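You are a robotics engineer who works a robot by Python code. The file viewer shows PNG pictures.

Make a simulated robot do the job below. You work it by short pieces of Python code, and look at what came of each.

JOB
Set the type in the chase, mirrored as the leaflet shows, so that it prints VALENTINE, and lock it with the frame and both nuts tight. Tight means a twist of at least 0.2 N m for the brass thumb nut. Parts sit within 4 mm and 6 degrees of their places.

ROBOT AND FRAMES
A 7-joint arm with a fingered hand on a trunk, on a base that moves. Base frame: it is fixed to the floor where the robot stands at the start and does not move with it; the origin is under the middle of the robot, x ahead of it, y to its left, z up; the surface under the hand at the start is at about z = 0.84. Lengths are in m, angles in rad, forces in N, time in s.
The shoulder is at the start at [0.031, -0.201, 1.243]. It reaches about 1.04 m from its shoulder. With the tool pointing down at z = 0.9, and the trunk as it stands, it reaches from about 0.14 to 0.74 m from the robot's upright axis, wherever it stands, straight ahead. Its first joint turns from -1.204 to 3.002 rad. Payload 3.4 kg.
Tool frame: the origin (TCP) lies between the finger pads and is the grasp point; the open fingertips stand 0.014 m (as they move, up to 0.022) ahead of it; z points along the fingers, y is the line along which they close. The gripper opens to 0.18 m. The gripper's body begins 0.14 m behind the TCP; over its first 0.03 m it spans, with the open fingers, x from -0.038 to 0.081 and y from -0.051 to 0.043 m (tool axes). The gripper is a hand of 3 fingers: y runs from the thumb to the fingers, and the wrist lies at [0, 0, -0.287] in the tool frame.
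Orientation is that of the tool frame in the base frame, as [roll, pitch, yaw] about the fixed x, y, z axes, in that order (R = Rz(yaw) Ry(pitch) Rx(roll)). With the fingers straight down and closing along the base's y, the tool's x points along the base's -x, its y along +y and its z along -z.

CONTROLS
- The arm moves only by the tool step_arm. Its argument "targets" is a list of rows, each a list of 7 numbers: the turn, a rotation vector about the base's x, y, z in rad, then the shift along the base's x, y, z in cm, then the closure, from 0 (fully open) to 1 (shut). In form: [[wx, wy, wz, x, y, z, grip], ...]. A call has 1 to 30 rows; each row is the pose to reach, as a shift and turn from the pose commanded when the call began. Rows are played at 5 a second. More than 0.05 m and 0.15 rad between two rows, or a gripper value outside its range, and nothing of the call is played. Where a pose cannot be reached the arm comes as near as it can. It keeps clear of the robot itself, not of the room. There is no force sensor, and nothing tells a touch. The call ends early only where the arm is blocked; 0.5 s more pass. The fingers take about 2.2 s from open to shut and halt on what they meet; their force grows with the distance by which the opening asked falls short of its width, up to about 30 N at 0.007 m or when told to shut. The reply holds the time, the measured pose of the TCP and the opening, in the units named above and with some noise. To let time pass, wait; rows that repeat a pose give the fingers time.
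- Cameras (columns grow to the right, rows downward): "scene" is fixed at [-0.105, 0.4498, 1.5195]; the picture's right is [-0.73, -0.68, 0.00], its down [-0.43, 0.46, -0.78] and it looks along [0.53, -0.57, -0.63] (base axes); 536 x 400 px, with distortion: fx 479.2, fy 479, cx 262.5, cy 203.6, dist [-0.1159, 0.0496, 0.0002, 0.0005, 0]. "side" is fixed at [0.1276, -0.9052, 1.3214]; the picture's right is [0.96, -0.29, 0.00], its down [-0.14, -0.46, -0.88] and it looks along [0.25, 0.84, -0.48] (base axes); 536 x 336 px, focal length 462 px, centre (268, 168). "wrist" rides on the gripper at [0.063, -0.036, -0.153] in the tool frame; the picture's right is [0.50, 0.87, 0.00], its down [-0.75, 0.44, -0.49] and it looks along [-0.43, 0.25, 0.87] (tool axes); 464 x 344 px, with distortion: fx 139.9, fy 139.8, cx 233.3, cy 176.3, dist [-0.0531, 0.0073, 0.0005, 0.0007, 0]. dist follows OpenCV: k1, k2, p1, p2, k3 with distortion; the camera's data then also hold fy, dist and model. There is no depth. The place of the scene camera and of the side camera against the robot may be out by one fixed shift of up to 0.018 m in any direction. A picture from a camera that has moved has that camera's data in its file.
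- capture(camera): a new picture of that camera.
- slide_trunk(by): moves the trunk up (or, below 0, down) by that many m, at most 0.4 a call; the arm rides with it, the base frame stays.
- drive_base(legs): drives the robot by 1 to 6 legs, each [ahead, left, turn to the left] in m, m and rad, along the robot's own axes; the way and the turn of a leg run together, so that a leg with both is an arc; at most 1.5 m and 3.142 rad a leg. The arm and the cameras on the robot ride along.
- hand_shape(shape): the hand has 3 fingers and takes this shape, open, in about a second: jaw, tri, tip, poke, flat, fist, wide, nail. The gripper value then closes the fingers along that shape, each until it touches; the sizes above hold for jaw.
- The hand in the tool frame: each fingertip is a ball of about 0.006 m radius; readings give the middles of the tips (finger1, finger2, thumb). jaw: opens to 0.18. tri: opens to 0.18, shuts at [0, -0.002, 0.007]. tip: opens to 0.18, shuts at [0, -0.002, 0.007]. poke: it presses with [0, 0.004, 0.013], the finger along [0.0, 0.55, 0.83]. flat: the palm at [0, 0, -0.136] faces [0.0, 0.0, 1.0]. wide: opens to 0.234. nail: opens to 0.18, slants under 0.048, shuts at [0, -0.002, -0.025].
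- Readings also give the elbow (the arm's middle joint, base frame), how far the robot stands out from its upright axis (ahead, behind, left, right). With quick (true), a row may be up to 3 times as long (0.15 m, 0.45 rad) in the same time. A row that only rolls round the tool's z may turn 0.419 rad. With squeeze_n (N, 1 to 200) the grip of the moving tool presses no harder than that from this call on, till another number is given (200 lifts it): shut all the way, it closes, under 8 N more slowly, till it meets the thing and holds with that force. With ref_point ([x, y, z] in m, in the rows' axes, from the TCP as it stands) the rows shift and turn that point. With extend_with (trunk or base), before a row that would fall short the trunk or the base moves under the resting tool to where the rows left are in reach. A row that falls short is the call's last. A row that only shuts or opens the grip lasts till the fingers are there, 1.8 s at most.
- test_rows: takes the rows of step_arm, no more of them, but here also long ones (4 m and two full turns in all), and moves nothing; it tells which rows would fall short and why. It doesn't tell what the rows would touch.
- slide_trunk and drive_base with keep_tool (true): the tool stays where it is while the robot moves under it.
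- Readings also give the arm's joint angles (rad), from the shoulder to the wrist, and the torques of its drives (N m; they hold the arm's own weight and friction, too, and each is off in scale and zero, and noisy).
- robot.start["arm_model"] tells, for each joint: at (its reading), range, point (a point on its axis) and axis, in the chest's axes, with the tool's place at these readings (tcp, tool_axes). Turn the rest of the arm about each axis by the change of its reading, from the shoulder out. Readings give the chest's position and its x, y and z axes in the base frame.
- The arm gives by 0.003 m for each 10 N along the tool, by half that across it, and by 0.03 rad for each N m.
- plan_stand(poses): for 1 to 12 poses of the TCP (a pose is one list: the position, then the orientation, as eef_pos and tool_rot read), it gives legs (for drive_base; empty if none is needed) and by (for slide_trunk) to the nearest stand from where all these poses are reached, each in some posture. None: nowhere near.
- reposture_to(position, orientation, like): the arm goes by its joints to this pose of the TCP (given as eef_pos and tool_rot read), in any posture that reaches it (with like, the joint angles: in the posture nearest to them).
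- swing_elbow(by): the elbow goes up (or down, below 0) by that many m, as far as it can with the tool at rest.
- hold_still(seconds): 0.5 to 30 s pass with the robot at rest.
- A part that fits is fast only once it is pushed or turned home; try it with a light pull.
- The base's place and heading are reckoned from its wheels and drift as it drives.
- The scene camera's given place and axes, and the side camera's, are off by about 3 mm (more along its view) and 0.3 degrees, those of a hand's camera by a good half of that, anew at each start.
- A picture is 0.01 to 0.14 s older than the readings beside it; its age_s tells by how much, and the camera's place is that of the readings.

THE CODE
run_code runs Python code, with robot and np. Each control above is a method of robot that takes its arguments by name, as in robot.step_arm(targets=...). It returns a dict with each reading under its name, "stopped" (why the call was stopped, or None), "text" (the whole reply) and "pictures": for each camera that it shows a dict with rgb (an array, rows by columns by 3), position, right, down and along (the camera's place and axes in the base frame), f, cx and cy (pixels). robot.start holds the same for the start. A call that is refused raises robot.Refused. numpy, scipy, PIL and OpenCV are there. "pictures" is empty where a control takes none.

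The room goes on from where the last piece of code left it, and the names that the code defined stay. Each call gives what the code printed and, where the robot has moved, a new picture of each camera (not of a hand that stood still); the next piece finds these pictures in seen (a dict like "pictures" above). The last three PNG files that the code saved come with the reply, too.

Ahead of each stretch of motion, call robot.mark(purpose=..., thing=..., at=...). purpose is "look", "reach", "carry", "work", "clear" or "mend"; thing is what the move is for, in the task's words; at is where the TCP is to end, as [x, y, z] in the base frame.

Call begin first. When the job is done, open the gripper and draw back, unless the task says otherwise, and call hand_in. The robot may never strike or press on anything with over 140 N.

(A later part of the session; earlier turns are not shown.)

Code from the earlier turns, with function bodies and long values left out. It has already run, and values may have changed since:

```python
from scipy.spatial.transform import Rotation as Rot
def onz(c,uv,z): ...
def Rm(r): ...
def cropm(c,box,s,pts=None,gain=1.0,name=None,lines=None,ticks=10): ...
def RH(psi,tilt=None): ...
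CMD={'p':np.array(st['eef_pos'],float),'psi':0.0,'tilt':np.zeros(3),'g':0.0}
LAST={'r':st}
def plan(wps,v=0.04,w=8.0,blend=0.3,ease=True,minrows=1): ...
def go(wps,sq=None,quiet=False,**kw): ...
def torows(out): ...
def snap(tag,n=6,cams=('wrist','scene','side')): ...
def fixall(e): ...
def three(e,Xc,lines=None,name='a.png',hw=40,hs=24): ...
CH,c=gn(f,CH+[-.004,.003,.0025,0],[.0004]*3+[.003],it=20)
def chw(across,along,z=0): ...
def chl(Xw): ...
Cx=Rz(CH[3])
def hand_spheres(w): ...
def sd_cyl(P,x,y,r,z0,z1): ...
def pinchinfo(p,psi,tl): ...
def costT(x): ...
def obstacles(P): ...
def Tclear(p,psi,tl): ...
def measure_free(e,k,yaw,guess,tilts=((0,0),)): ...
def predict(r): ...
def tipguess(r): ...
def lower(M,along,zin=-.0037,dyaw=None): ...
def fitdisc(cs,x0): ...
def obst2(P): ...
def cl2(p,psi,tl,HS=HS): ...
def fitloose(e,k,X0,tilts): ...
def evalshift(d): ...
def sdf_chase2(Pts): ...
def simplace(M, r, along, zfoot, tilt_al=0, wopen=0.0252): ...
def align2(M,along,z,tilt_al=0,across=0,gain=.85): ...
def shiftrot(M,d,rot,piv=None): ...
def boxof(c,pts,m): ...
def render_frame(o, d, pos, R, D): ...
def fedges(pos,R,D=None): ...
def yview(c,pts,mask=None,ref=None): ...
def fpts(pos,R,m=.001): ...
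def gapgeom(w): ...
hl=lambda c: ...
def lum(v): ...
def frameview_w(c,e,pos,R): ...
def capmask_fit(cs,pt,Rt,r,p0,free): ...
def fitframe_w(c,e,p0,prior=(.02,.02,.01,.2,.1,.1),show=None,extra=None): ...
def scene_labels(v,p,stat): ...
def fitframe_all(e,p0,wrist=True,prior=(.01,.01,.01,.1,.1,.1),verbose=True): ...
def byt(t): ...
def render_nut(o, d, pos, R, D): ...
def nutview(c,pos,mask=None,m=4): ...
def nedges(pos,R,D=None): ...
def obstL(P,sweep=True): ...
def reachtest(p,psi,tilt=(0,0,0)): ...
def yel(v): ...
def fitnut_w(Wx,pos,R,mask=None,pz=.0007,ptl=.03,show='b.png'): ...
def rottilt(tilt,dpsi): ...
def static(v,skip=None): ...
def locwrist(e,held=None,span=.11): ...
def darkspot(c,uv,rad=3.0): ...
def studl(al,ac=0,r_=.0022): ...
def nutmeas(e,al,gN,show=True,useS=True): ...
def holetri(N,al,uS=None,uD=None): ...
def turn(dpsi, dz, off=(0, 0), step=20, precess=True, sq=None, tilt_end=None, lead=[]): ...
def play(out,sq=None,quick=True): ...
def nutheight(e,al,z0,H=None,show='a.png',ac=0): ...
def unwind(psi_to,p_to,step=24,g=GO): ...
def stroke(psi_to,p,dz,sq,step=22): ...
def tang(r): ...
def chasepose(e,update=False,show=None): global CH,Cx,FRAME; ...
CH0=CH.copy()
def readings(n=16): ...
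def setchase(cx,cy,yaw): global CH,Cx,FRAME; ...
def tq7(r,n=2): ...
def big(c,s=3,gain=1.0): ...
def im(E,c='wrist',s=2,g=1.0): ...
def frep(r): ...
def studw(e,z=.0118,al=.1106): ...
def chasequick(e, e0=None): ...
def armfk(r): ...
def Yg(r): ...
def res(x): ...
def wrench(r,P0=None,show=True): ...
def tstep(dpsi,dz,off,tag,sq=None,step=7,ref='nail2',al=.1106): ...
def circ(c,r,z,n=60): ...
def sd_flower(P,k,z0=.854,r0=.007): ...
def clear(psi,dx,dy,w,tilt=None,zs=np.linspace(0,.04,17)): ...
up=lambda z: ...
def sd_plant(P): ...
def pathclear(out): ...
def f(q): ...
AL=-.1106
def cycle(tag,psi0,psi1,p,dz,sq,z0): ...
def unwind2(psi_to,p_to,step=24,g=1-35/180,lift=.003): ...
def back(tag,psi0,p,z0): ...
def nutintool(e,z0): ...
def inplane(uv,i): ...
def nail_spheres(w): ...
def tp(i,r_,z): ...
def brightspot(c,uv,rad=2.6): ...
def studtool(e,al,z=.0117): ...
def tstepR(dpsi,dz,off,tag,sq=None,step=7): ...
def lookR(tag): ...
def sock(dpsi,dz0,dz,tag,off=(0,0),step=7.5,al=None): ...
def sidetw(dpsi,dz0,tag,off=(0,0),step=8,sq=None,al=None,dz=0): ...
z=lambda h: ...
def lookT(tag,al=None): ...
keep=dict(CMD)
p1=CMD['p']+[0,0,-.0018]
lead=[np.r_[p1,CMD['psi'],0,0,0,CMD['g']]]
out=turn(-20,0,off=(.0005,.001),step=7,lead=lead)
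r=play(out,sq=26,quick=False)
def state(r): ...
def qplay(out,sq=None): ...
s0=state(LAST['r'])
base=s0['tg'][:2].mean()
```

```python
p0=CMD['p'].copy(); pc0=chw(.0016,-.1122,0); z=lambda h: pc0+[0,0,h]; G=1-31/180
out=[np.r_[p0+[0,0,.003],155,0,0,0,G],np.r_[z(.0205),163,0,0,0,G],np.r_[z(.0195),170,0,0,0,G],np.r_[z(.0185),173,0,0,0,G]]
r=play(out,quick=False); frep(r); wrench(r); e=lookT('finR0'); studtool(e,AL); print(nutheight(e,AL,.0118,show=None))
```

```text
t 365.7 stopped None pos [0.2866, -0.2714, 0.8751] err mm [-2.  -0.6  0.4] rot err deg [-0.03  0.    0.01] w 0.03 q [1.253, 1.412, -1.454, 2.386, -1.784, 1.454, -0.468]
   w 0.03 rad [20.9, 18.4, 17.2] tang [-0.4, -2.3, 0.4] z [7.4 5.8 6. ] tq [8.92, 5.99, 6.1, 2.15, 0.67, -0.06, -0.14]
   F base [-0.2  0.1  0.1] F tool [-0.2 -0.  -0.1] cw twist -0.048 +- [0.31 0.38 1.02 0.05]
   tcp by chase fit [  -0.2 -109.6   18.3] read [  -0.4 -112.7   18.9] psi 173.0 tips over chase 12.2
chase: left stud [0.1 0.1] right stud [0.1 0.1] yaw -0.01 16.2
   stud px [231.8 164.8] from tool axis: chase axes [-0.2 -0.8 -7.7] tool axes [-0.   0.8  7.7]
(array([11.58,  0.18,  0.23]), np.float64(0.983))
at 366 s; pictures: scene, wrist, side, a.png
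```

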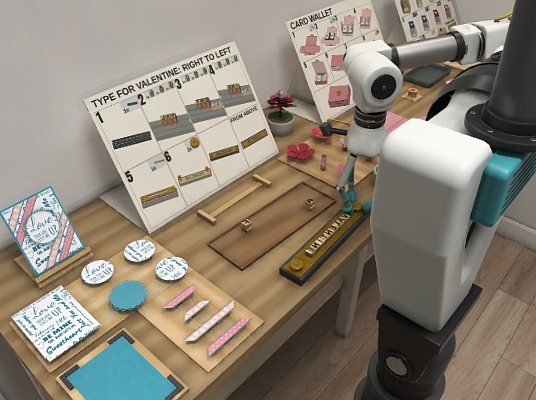

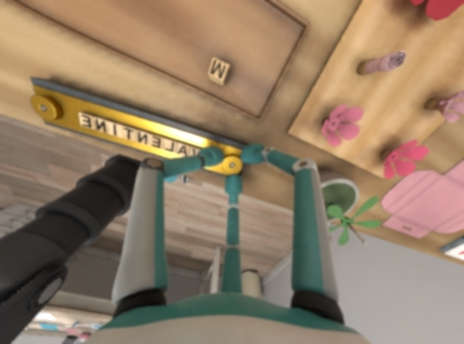

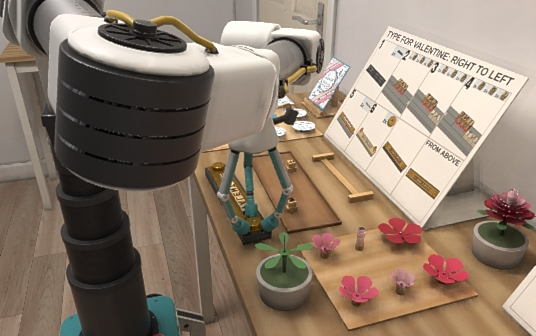

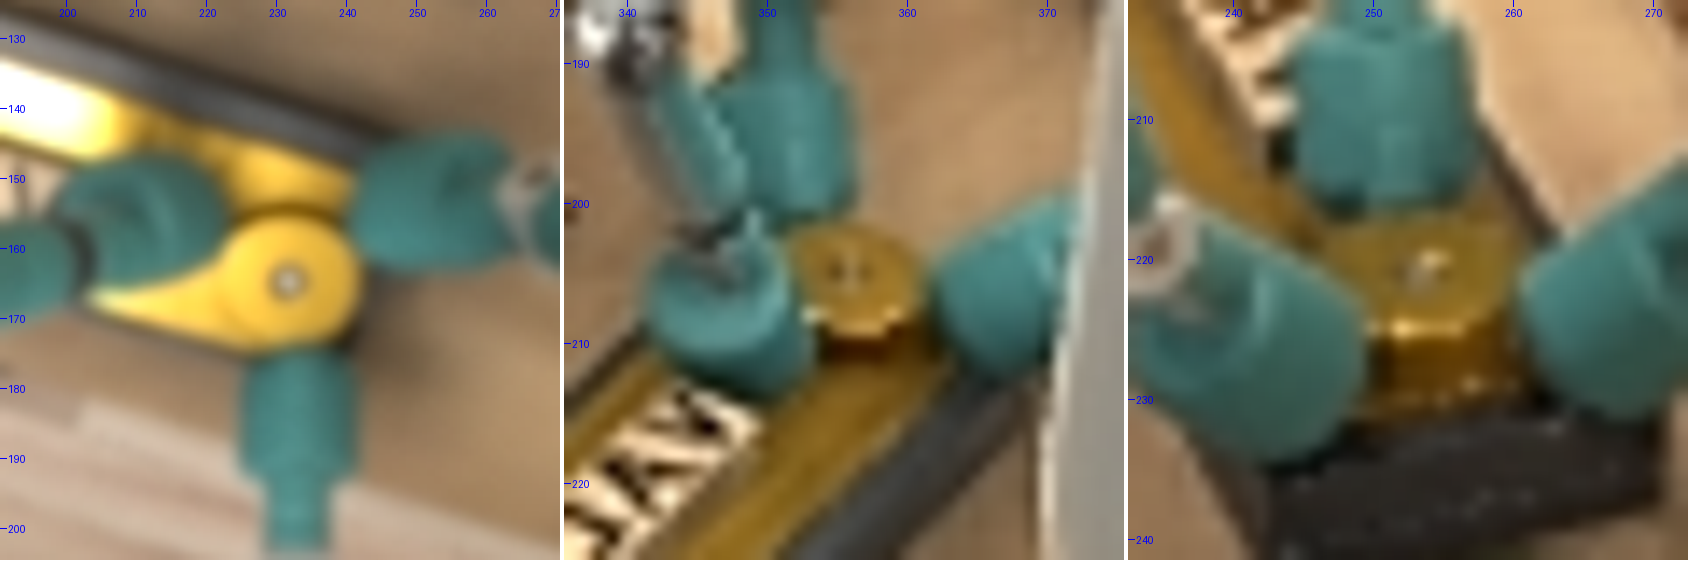

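```python
p0=CMD['p']+Cx@[0,-.0004,0]
s=qplay([np.r_[p0,173,0,0,0,1-13/180],np.r_[p0+[0,0,-.0025],173,0,0,0,1-13/180]],sq=13)
keep=dict(CMD); p1=p0+[0,0,-.0075]; lead=[np.r_[p0+[0,0,-.005],173,0,0,0,CMD['g']],np.r_[p1,173,0,0,0,CMD['g']]]; CMD['p']=p1
out=turn(-9,0,off=(0,.006),step=8,lead=lead); CMD.update(keep); base=s['tg'][:2].mean()
s=qplay(out,sq=24)
for i in range(2):
    if s['tg'][:2].mean()<base-4.5 or s['tw']>.38 or s['rad'].mean()<13.0 or s['h']>14.5 or np.hypot(*s['F'][:2])>10: break
    s=qplay(turn(-9,0,off=(0,.006),step=8))
e=lookT('finR1')
```

```text
t 366.9 psi 173 tw 0.04 err -0.05 rad [12.1 13.9 11.4] tang [-2.8 -2.3 -0.7] z [6.1 5.4 6.2] F [-2.4  1.6  5.7] h 12.5 w 0.0161
t 368.5 psi 164 tw -0.05 err 0.42 rad [-4.2  5.4  4.3] tang [-13.1 -16.1   0.2] z [-0.5  2.8  2.8] F [3.5 0.6 7.5] h 13.2 w 0.0127
   tcp by chase fit [   2.6 -111.1   16.1] read [  -0.7 -108.9   14.9] psi 164.0 tips over chase 13.8
chase: left stud [-0.7  3.5] right stud [3.9 3.6] yaw 1.19 45.2
at 371 s; pictures: scene, wrist, side, a.png
```

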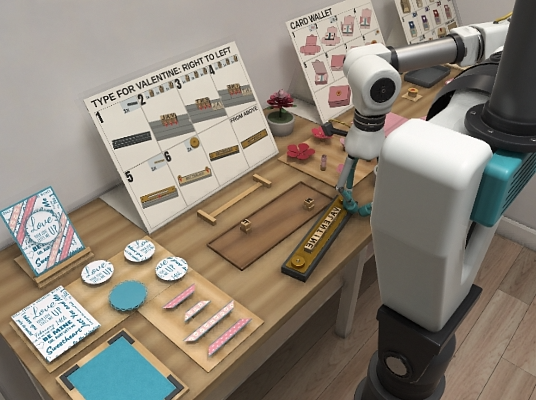

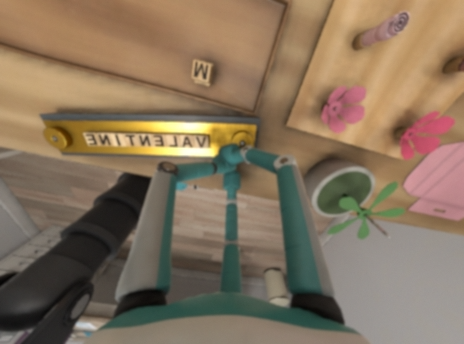

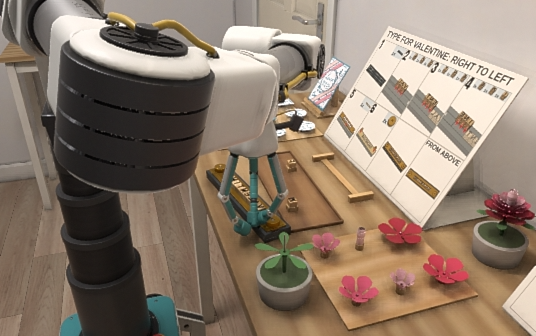

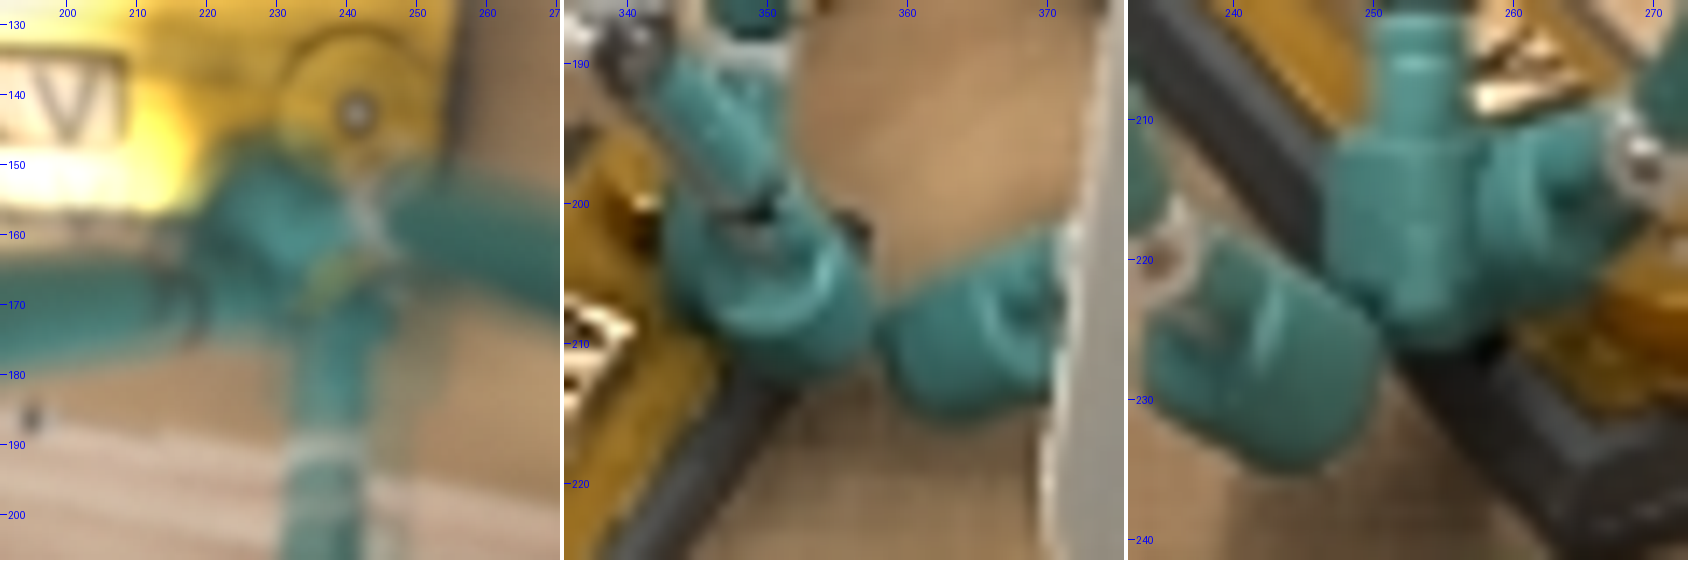

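```python
e=snap('finR2'); Wx,Sx,Dx=fixall(e)
cropm(Sx,(195,140,385,300),9,gain=1.25).save('a.png'); cropm(Dx,(190,140,350,260),11,gain=1.15).save('b.png'); cropm(Wx,(30,20,330,240),6).save('c.png')
```

```text
at 375 s; pictures: a.png, b.png, c.png
```

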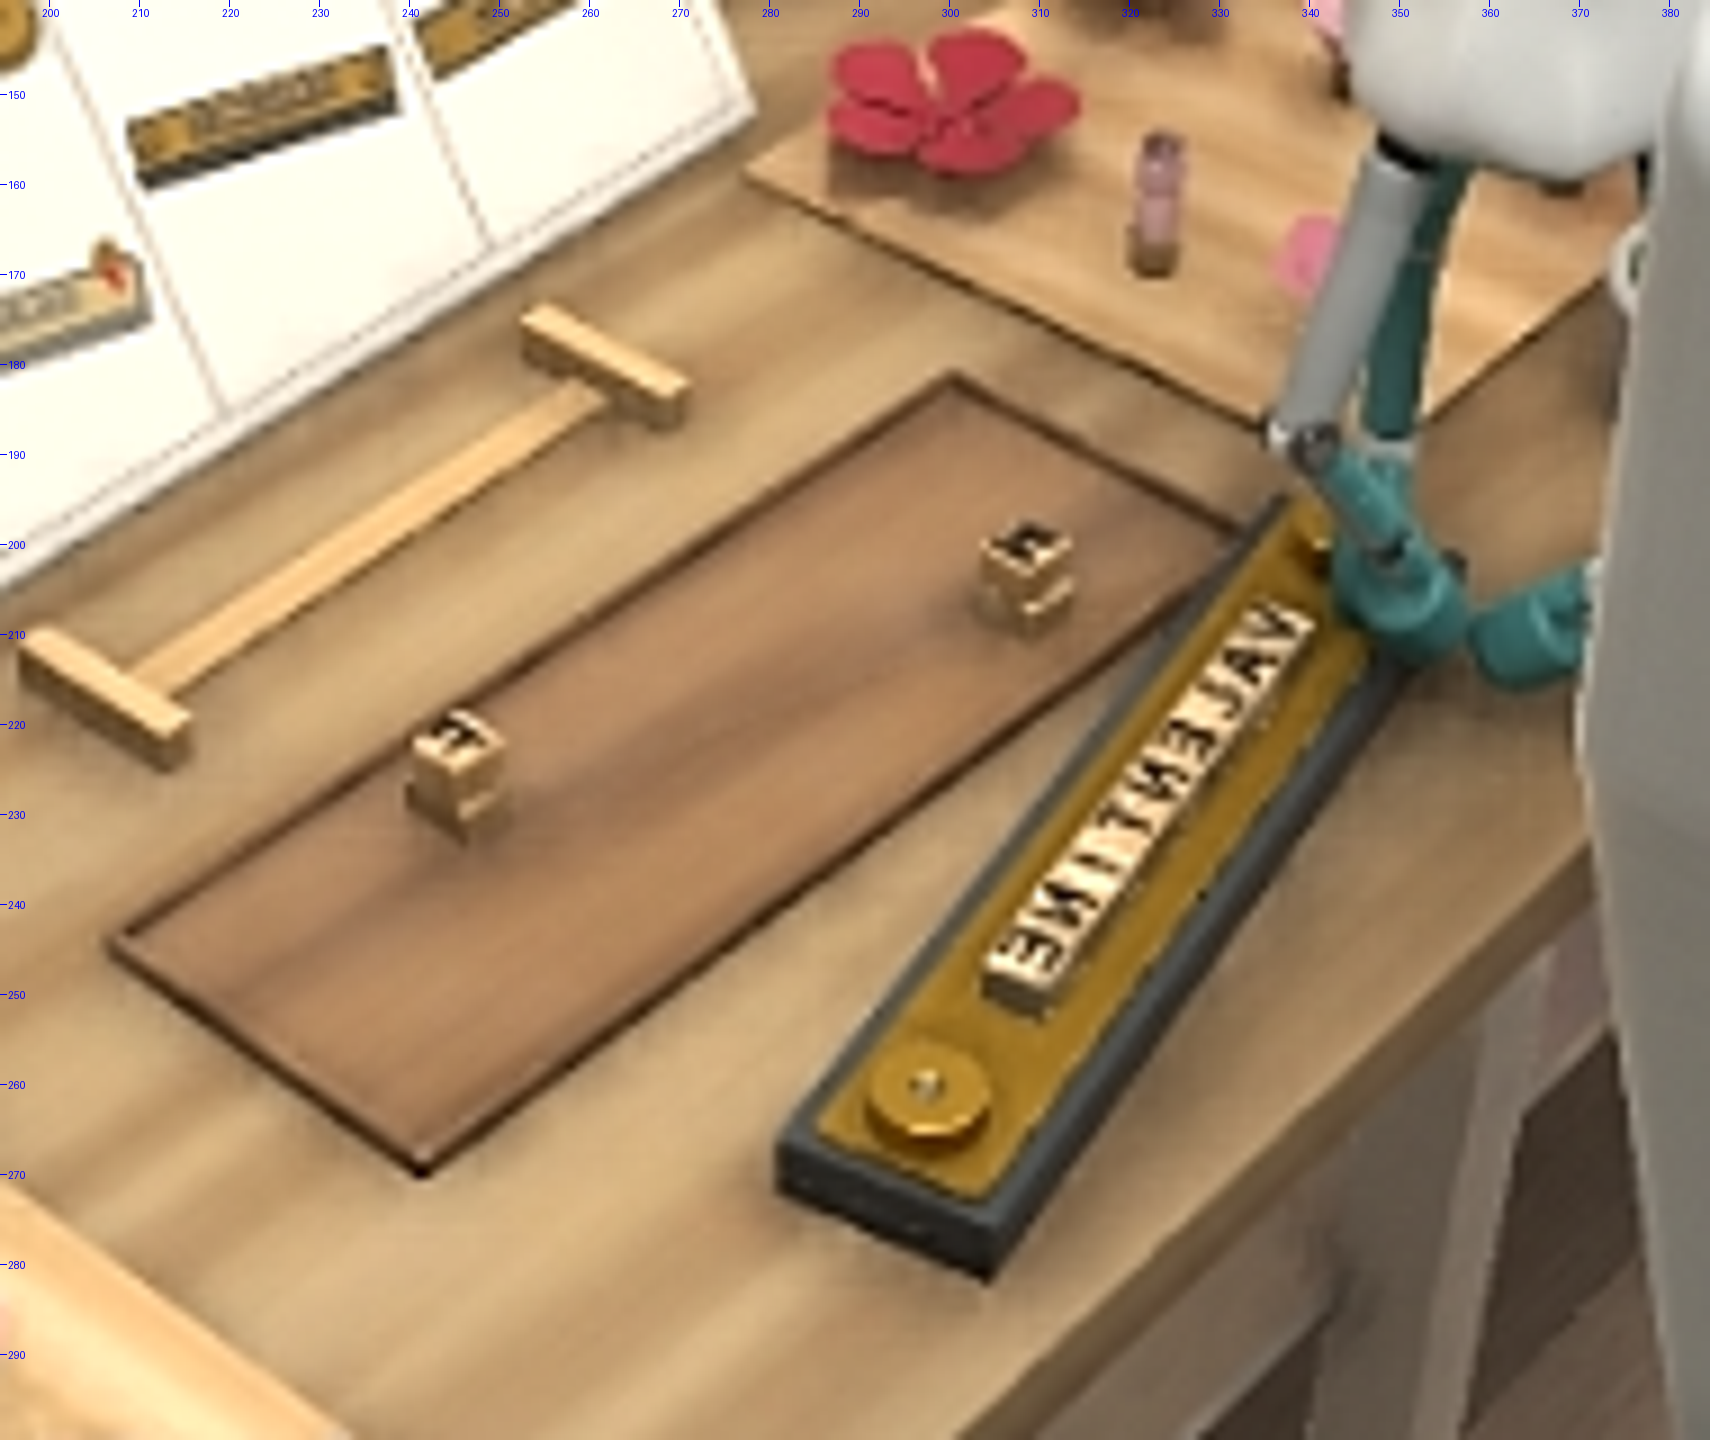

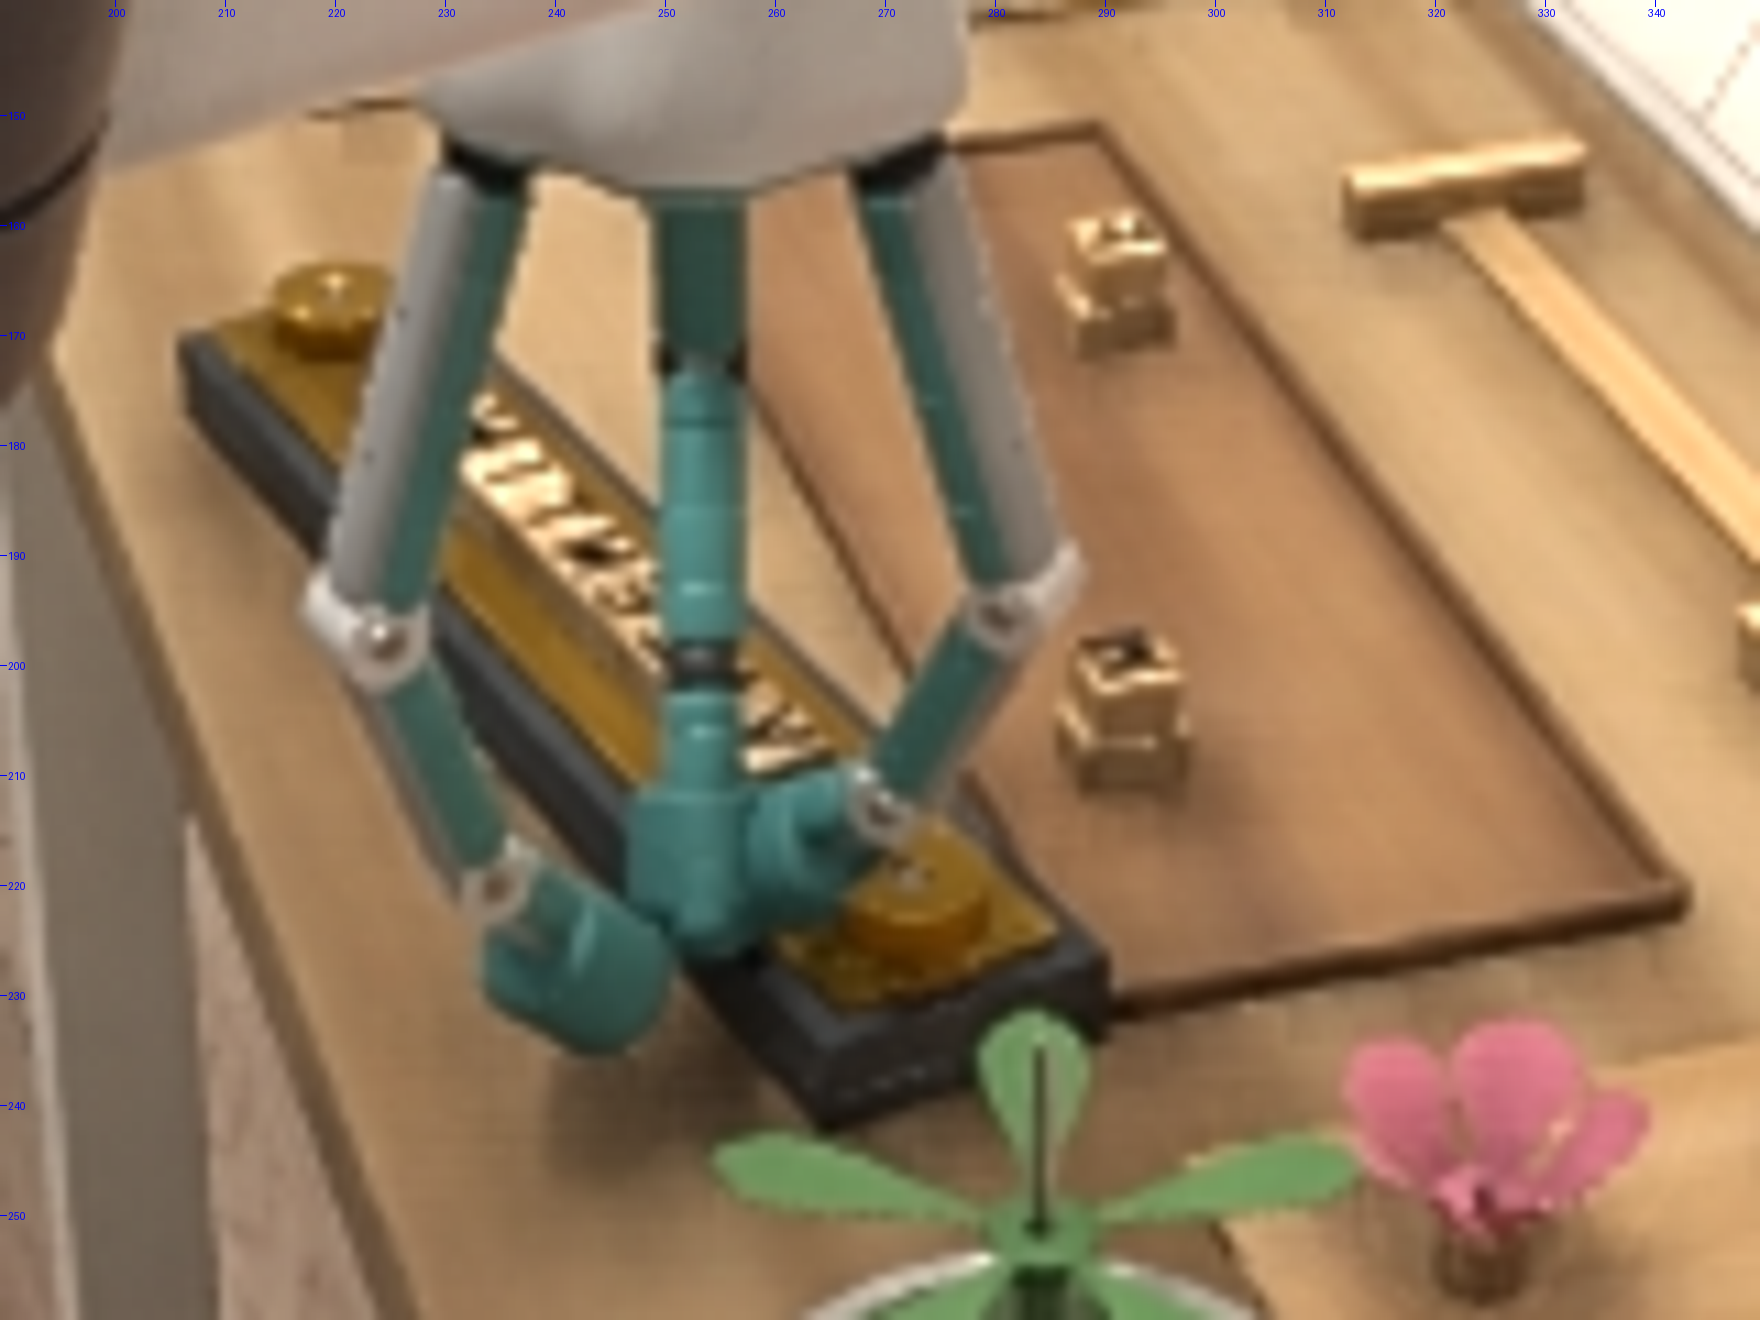

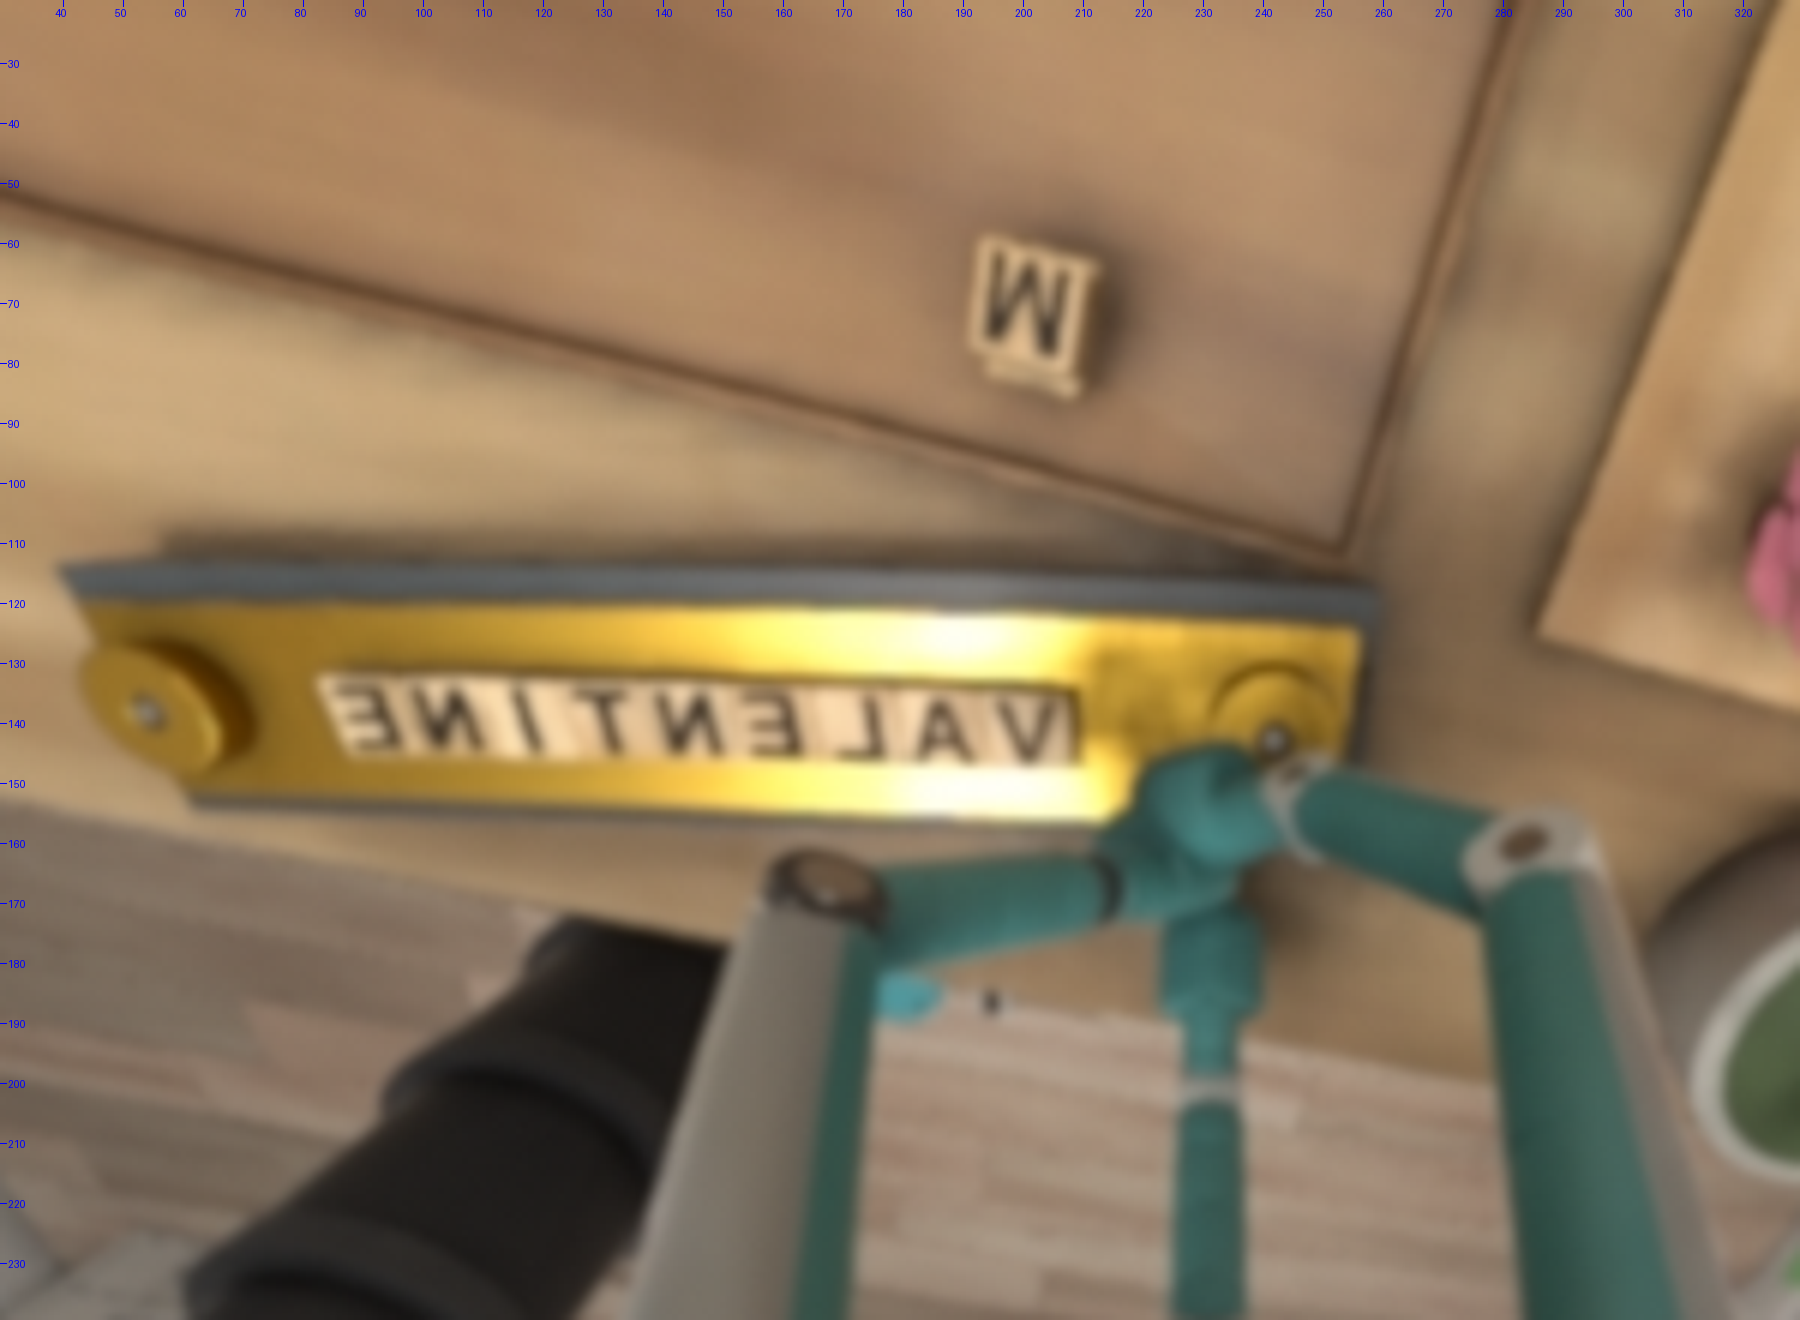

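```python
Pl=onz(Sx,(297.4,260.1),CH[2]+.0117); Pr2=(onz(Dx,(272.5,219.0),CH[2]+.0117)+onz(Wx,(241.7,142.9),CH[2]+.0117))/2; d=Pl-Pr2; print(np.linalg.norm(d),Pr2)
setchase(*((Pl+Pr2)/2)[:2],np.arctan2(-d[0],d[1])); chasepose(e,update=True)
print('chase',CH,'from start',((CH[:2]-CH0[:2])*1e3).round(1),np.degrees(CH[3]-CH0[3]).round(1))
p0=CMD['p'].copy(); pu=chw(-.004,AL+.015,.058); PS=np.degrees(CH[3])+25
wps=[dict(p=p0+[-.002,0,.014],g=1-15/180,v=.008),dict(p=p0+[0,0,.032],psi=150,g=1-30/180),dict(p=pu,psi=PS,g=.75)]
out=plan(wps,v=.02,w=8); print(len(out),robot.test_rows(targets=torows(out))['text'][:30],pathclear(out).min(1))
P,Rr,tg=hand_spheres(.18); Q=pu+P@RH(PS).T; print('open',(sd_plant(Q)-Rr).min(),min((sd_flower(Q,n)-Rr).min() for n in('C','bud')))
robot.mark(purpose='mend',thing='second brass thumb nut',at=[float(x) for x in pu])
r=go(wps,sq=8,v=.02,w=8); frep(r)
r=robot.hand_shape(shape='nail'); LAST['r']=r; CMD['g']=0.; frep(r)
e=snap('offR2'); chasepose(e,update=True); chasepose(e,update=True); print('chase',CH,'from start',((CH[:2]-CH0[:2])*1e3).round(1),np.degrees(CH[3]-CH0[3]).round(1))
print('right',nutheight(e,AL,.0118,show='b.png')); three(e,chw(0,AL,.012),hw=40,hs=28)
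```

```text
0.22062452788298562 [ 0.3204 -0.2729  0.8679]
chase: left stud [-1.  -0.1] right stud [-0.6 -0.1] yaw 0.12 17.7
chase [ 0.2967 -0.1653  0.8562  0.2113] from start [24.5  3.7] 3.8
20 every row is in reach
fingerti [44. 61.]
open 0.05439968881719956 0.02134241711909831
t 381.8 stopped None pos [0.3114, -0.2579, 0.9157] err mm [-1.5  1.7  1.5] rot err deg [0.11 0.3  0.05] w 0.0437 q [1.344, 1.344, -1.388, 2.344, -1.669, 1.56, 1.918]
   w 0.0437 rad [28.8, 28.6, 29.3] tang [-0.3, -0.6, 0.0] z [8.  7.7 6.6] tq [10.21, 3.73, 6.54, 1.14, 0.7, 0.01, -0.05]
   w 0.1794 rad [96.2, 95.7, 95.8] tang [0.0, 0.5, 0.6] z [6.7 6.9 8.6] tq [10.59, 4.85, 6.72, 1.15, 0.6, 0.03, -0.08]
chase: left stud [-0.  -0.1] right stud [ 0.  -0.1] yaw 0.01 21.9
chase: left stud [ 0. -0.] right stud [-0.  0.] yaw 0.0 22.0
chase [ 0.2967 -0.1653  0.8562  0.2115] from start [24.5  3.6] 3.8
right (array([11.6 ,  0.37, -0.14]), np.float64(1.725))
at 383 s; pictures: scene, wrist, side, b.png, a.png
```

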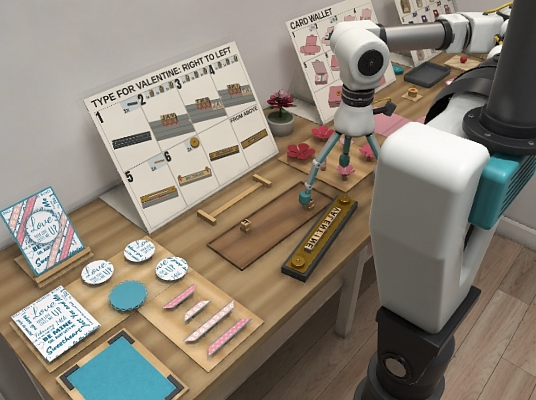

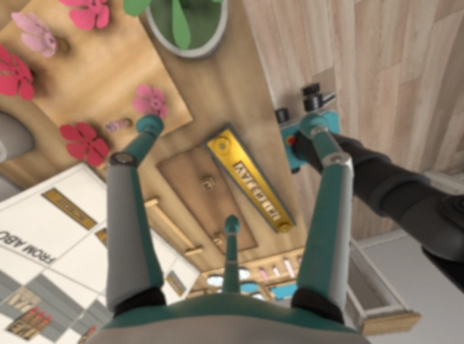

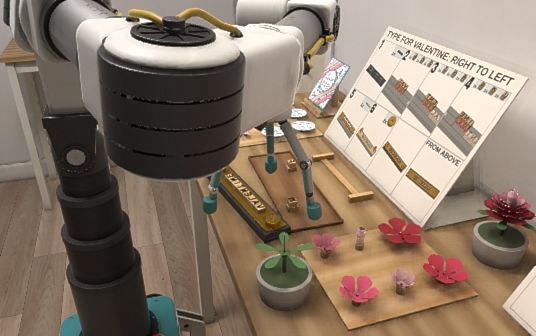

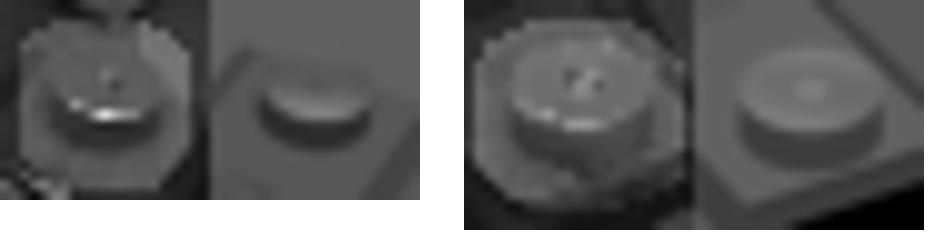

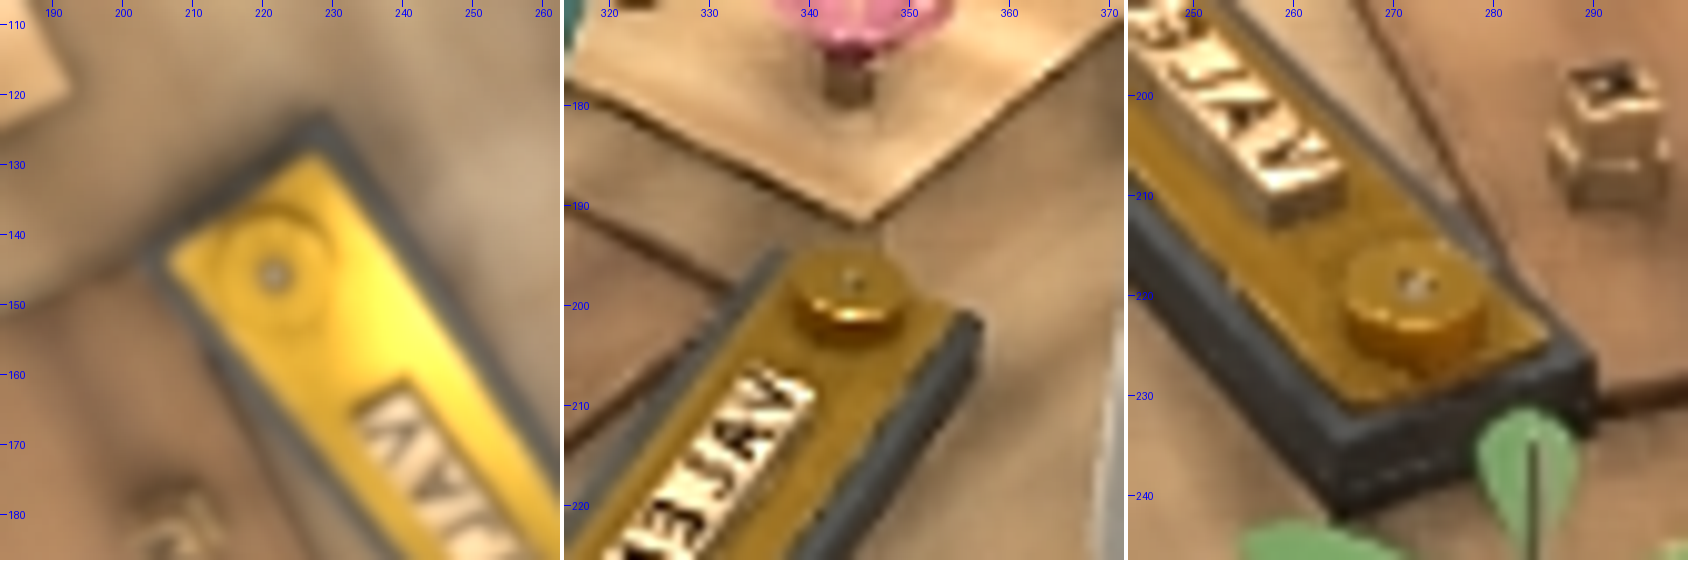

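```python
PS=np.degrees(CH[3])+26; pR=chw(.0020,-.1128,-.0175)
wps=[dict(p=chw(0,-.104,.054),g=.6,psi=PS),dict(p=pR+[0,0,.060],g=1-32/180),dict(p=pR+[0,0,.050],v=.012),dict(p=pR+[0,0,.016],v=.022),dict(p=pR+[0,0,.007],v=.006)]
out=plan(wps,v=.03); print(len(out),robot.test_rows(targets=torows(out))['text'][:30])
P,Rr=nail_spheres(.032); Mpos=np.array([.377,-.217])
for psi in(PS,PS-20,PS-40,PS-55):
    Q=chw(0,AL,-.017)+P@RH(psi).T; print(round(psi),[round(x*1e3) for x in((sd_plant(Q)-Rr).min(),(sd_cyl(Q,*Mpos,.013,.83,.868)-Rr).min(),(sd_flower(Q,'C')-Rr).min())])
robot.mark(purpose='reach',thing='second brass thumb nut, to tighten it',at=[float(x) for x in pR])
r=go(wps,v=.03); frep(r); wrench(r); e=lookR('n2R0')
```

```text
14 every row is in reach
fingerti
38 [55, 20, 28]
18 [29, 11, 31]
-2 [13, 15, 44]
-17 [11, 26, 56]
t 386.0 stopped None pos [0.3222, -0.2733, 0.8481] err mm [-0.2  1.9  2.4] rot err deg [-0.24 -0.12  0.08] w 0.032 q [1.215, 1.347, -1.452, 2.271, -1.817, 1.429, 1.84]
   w 0.032 rad [22.9, 21.7, 21.8] tang [0.8, 0.0, 0.3] z [-24.9 -25.4 -26. ] tq [9.47, 5.72, 7.07, 2.17, 0.51, -0.03, -0.11]
   F base [ 0.4  0.2 -0.6] F tool [-0.4 -0.   0.6] cw twist -0.022 +- [0.34 0.41 0.94 0.05]
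   tool [   1.7 -109.7   -9.2] psi 38.1162816307298
   stud px [231.9 174.3] from tool axis: chase axes [-1.6 -0.6 20.9] tool axes [  1.7   0.  -20.9]
chase: left stud [ 0. -0.] right stud [-0.  0.] yaw 0.0 25.1
at 386 s; pictures: scene, wrist, side, a.png
```

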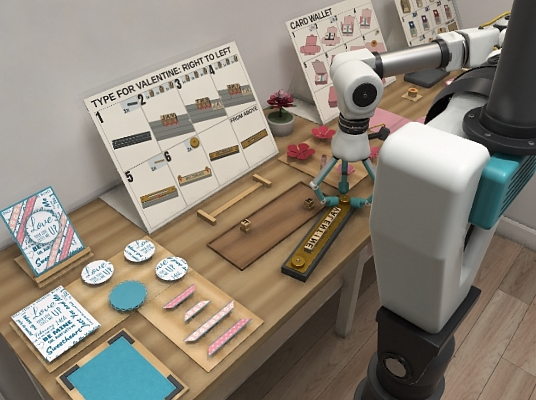

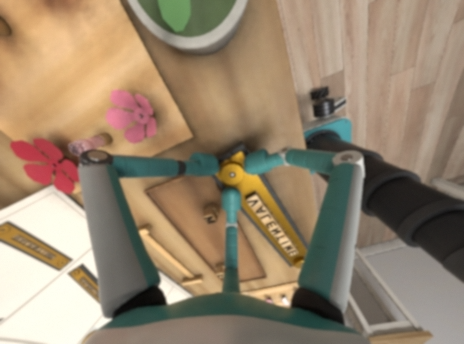

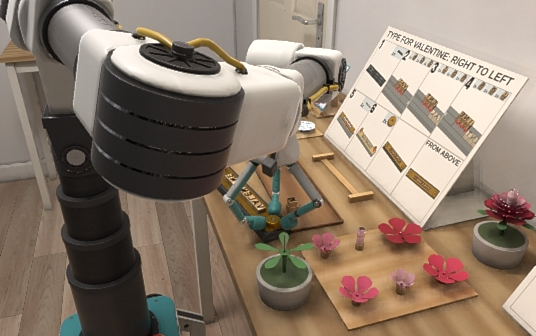

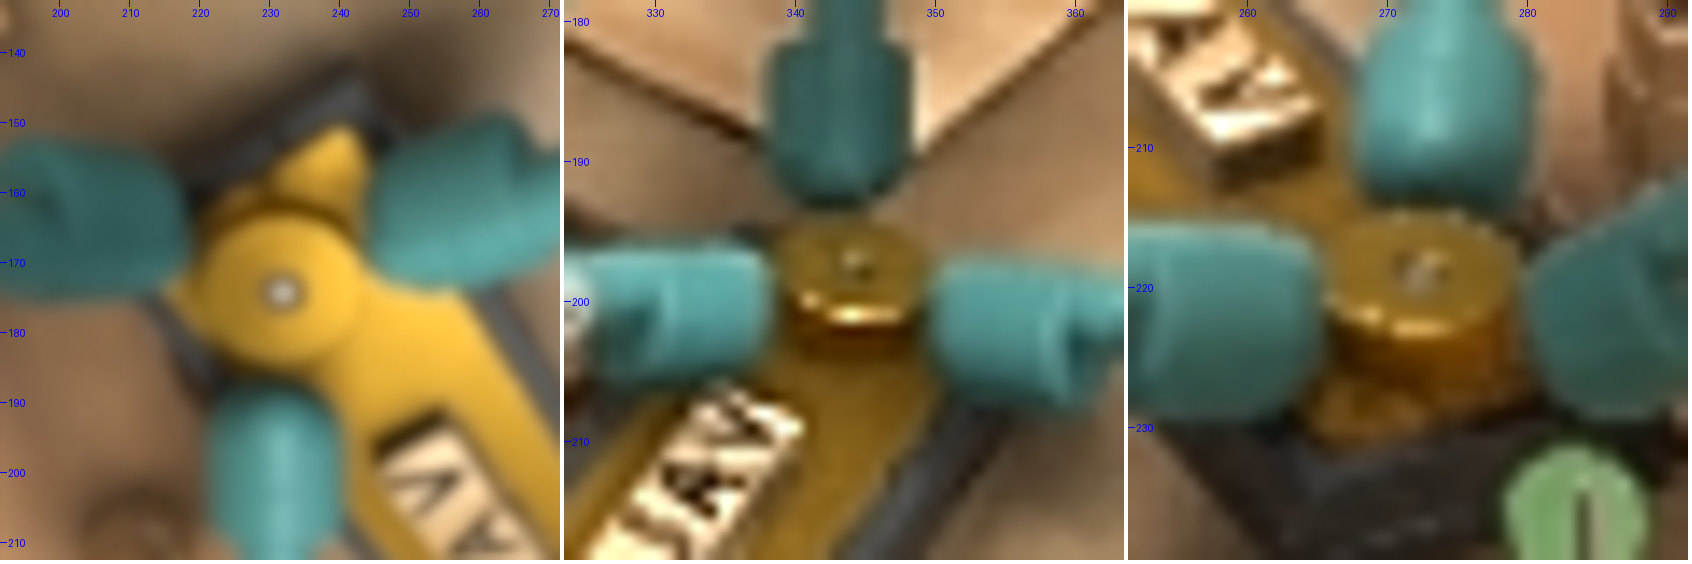

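```python
pc0=chw(.0006,-.1130,0); z=lambda h: pc0+[0,0,h]; G=CMD['g']; ps=CMD['psi']
s=qplay([np.r_[z(h),ps,0,0,0,G] for h in(-.0125,-.0155,-.018)])
e=snap('n2R1',n=4); d=studtool(e,AL)
if s['F'][2]>2 and np.hypot(*d[:2])<.002:
    robot.mark(purpose='work',thing='second brass thumb nut',at=[float(x) for x in CMD['p']])
    p1=CMD['p']+np.r_[d[:2]*.5,-.0008]
    s=qplay([np.r_[p1,ps,0,0,0,1-19/180]]*2,sq=12); e=lookR('n2R2')
else: three(e,chw(0,AL,.010),hw=40,hs=20)
```

```text
t 386.9 psi 38 tw -0.07 err 0.08 rad [21.3 23.2 21.8] tang [0.4 0.6 0.3] z [-25.6 -25.2 -26. ] F [-0.9 -1.1  4.6] h 11.8 w 0.033
   stud px [230.7 178.4] from tool axis: chase axes [ 0.  -0.2 27.5] tool axes [  0.   -0.3 -27.5]
t 388.1 psi 38 tw -0.08 err -0.10 rad [17.5 17.7 18.2] tang [ 0.4 -0.3 -0.7] z [-26.8 -26.7 -25.7] F [-0.8  2.4  5.4] h 10.8 w 0.0251
   tool [   0.9 -112.   -15.7] psi 38.1162816307298
   stud px [231.9 179.3] from tool axis: chase axes [-0.4  1.5 27.4] tool axes [ -0.4   1.4 -27.4]
chase: left stud [0. 0.] right stud [-0.  0.] yaw -0.0 23.3
at 388 s; pictures: scene, wrist, side, a.png
```

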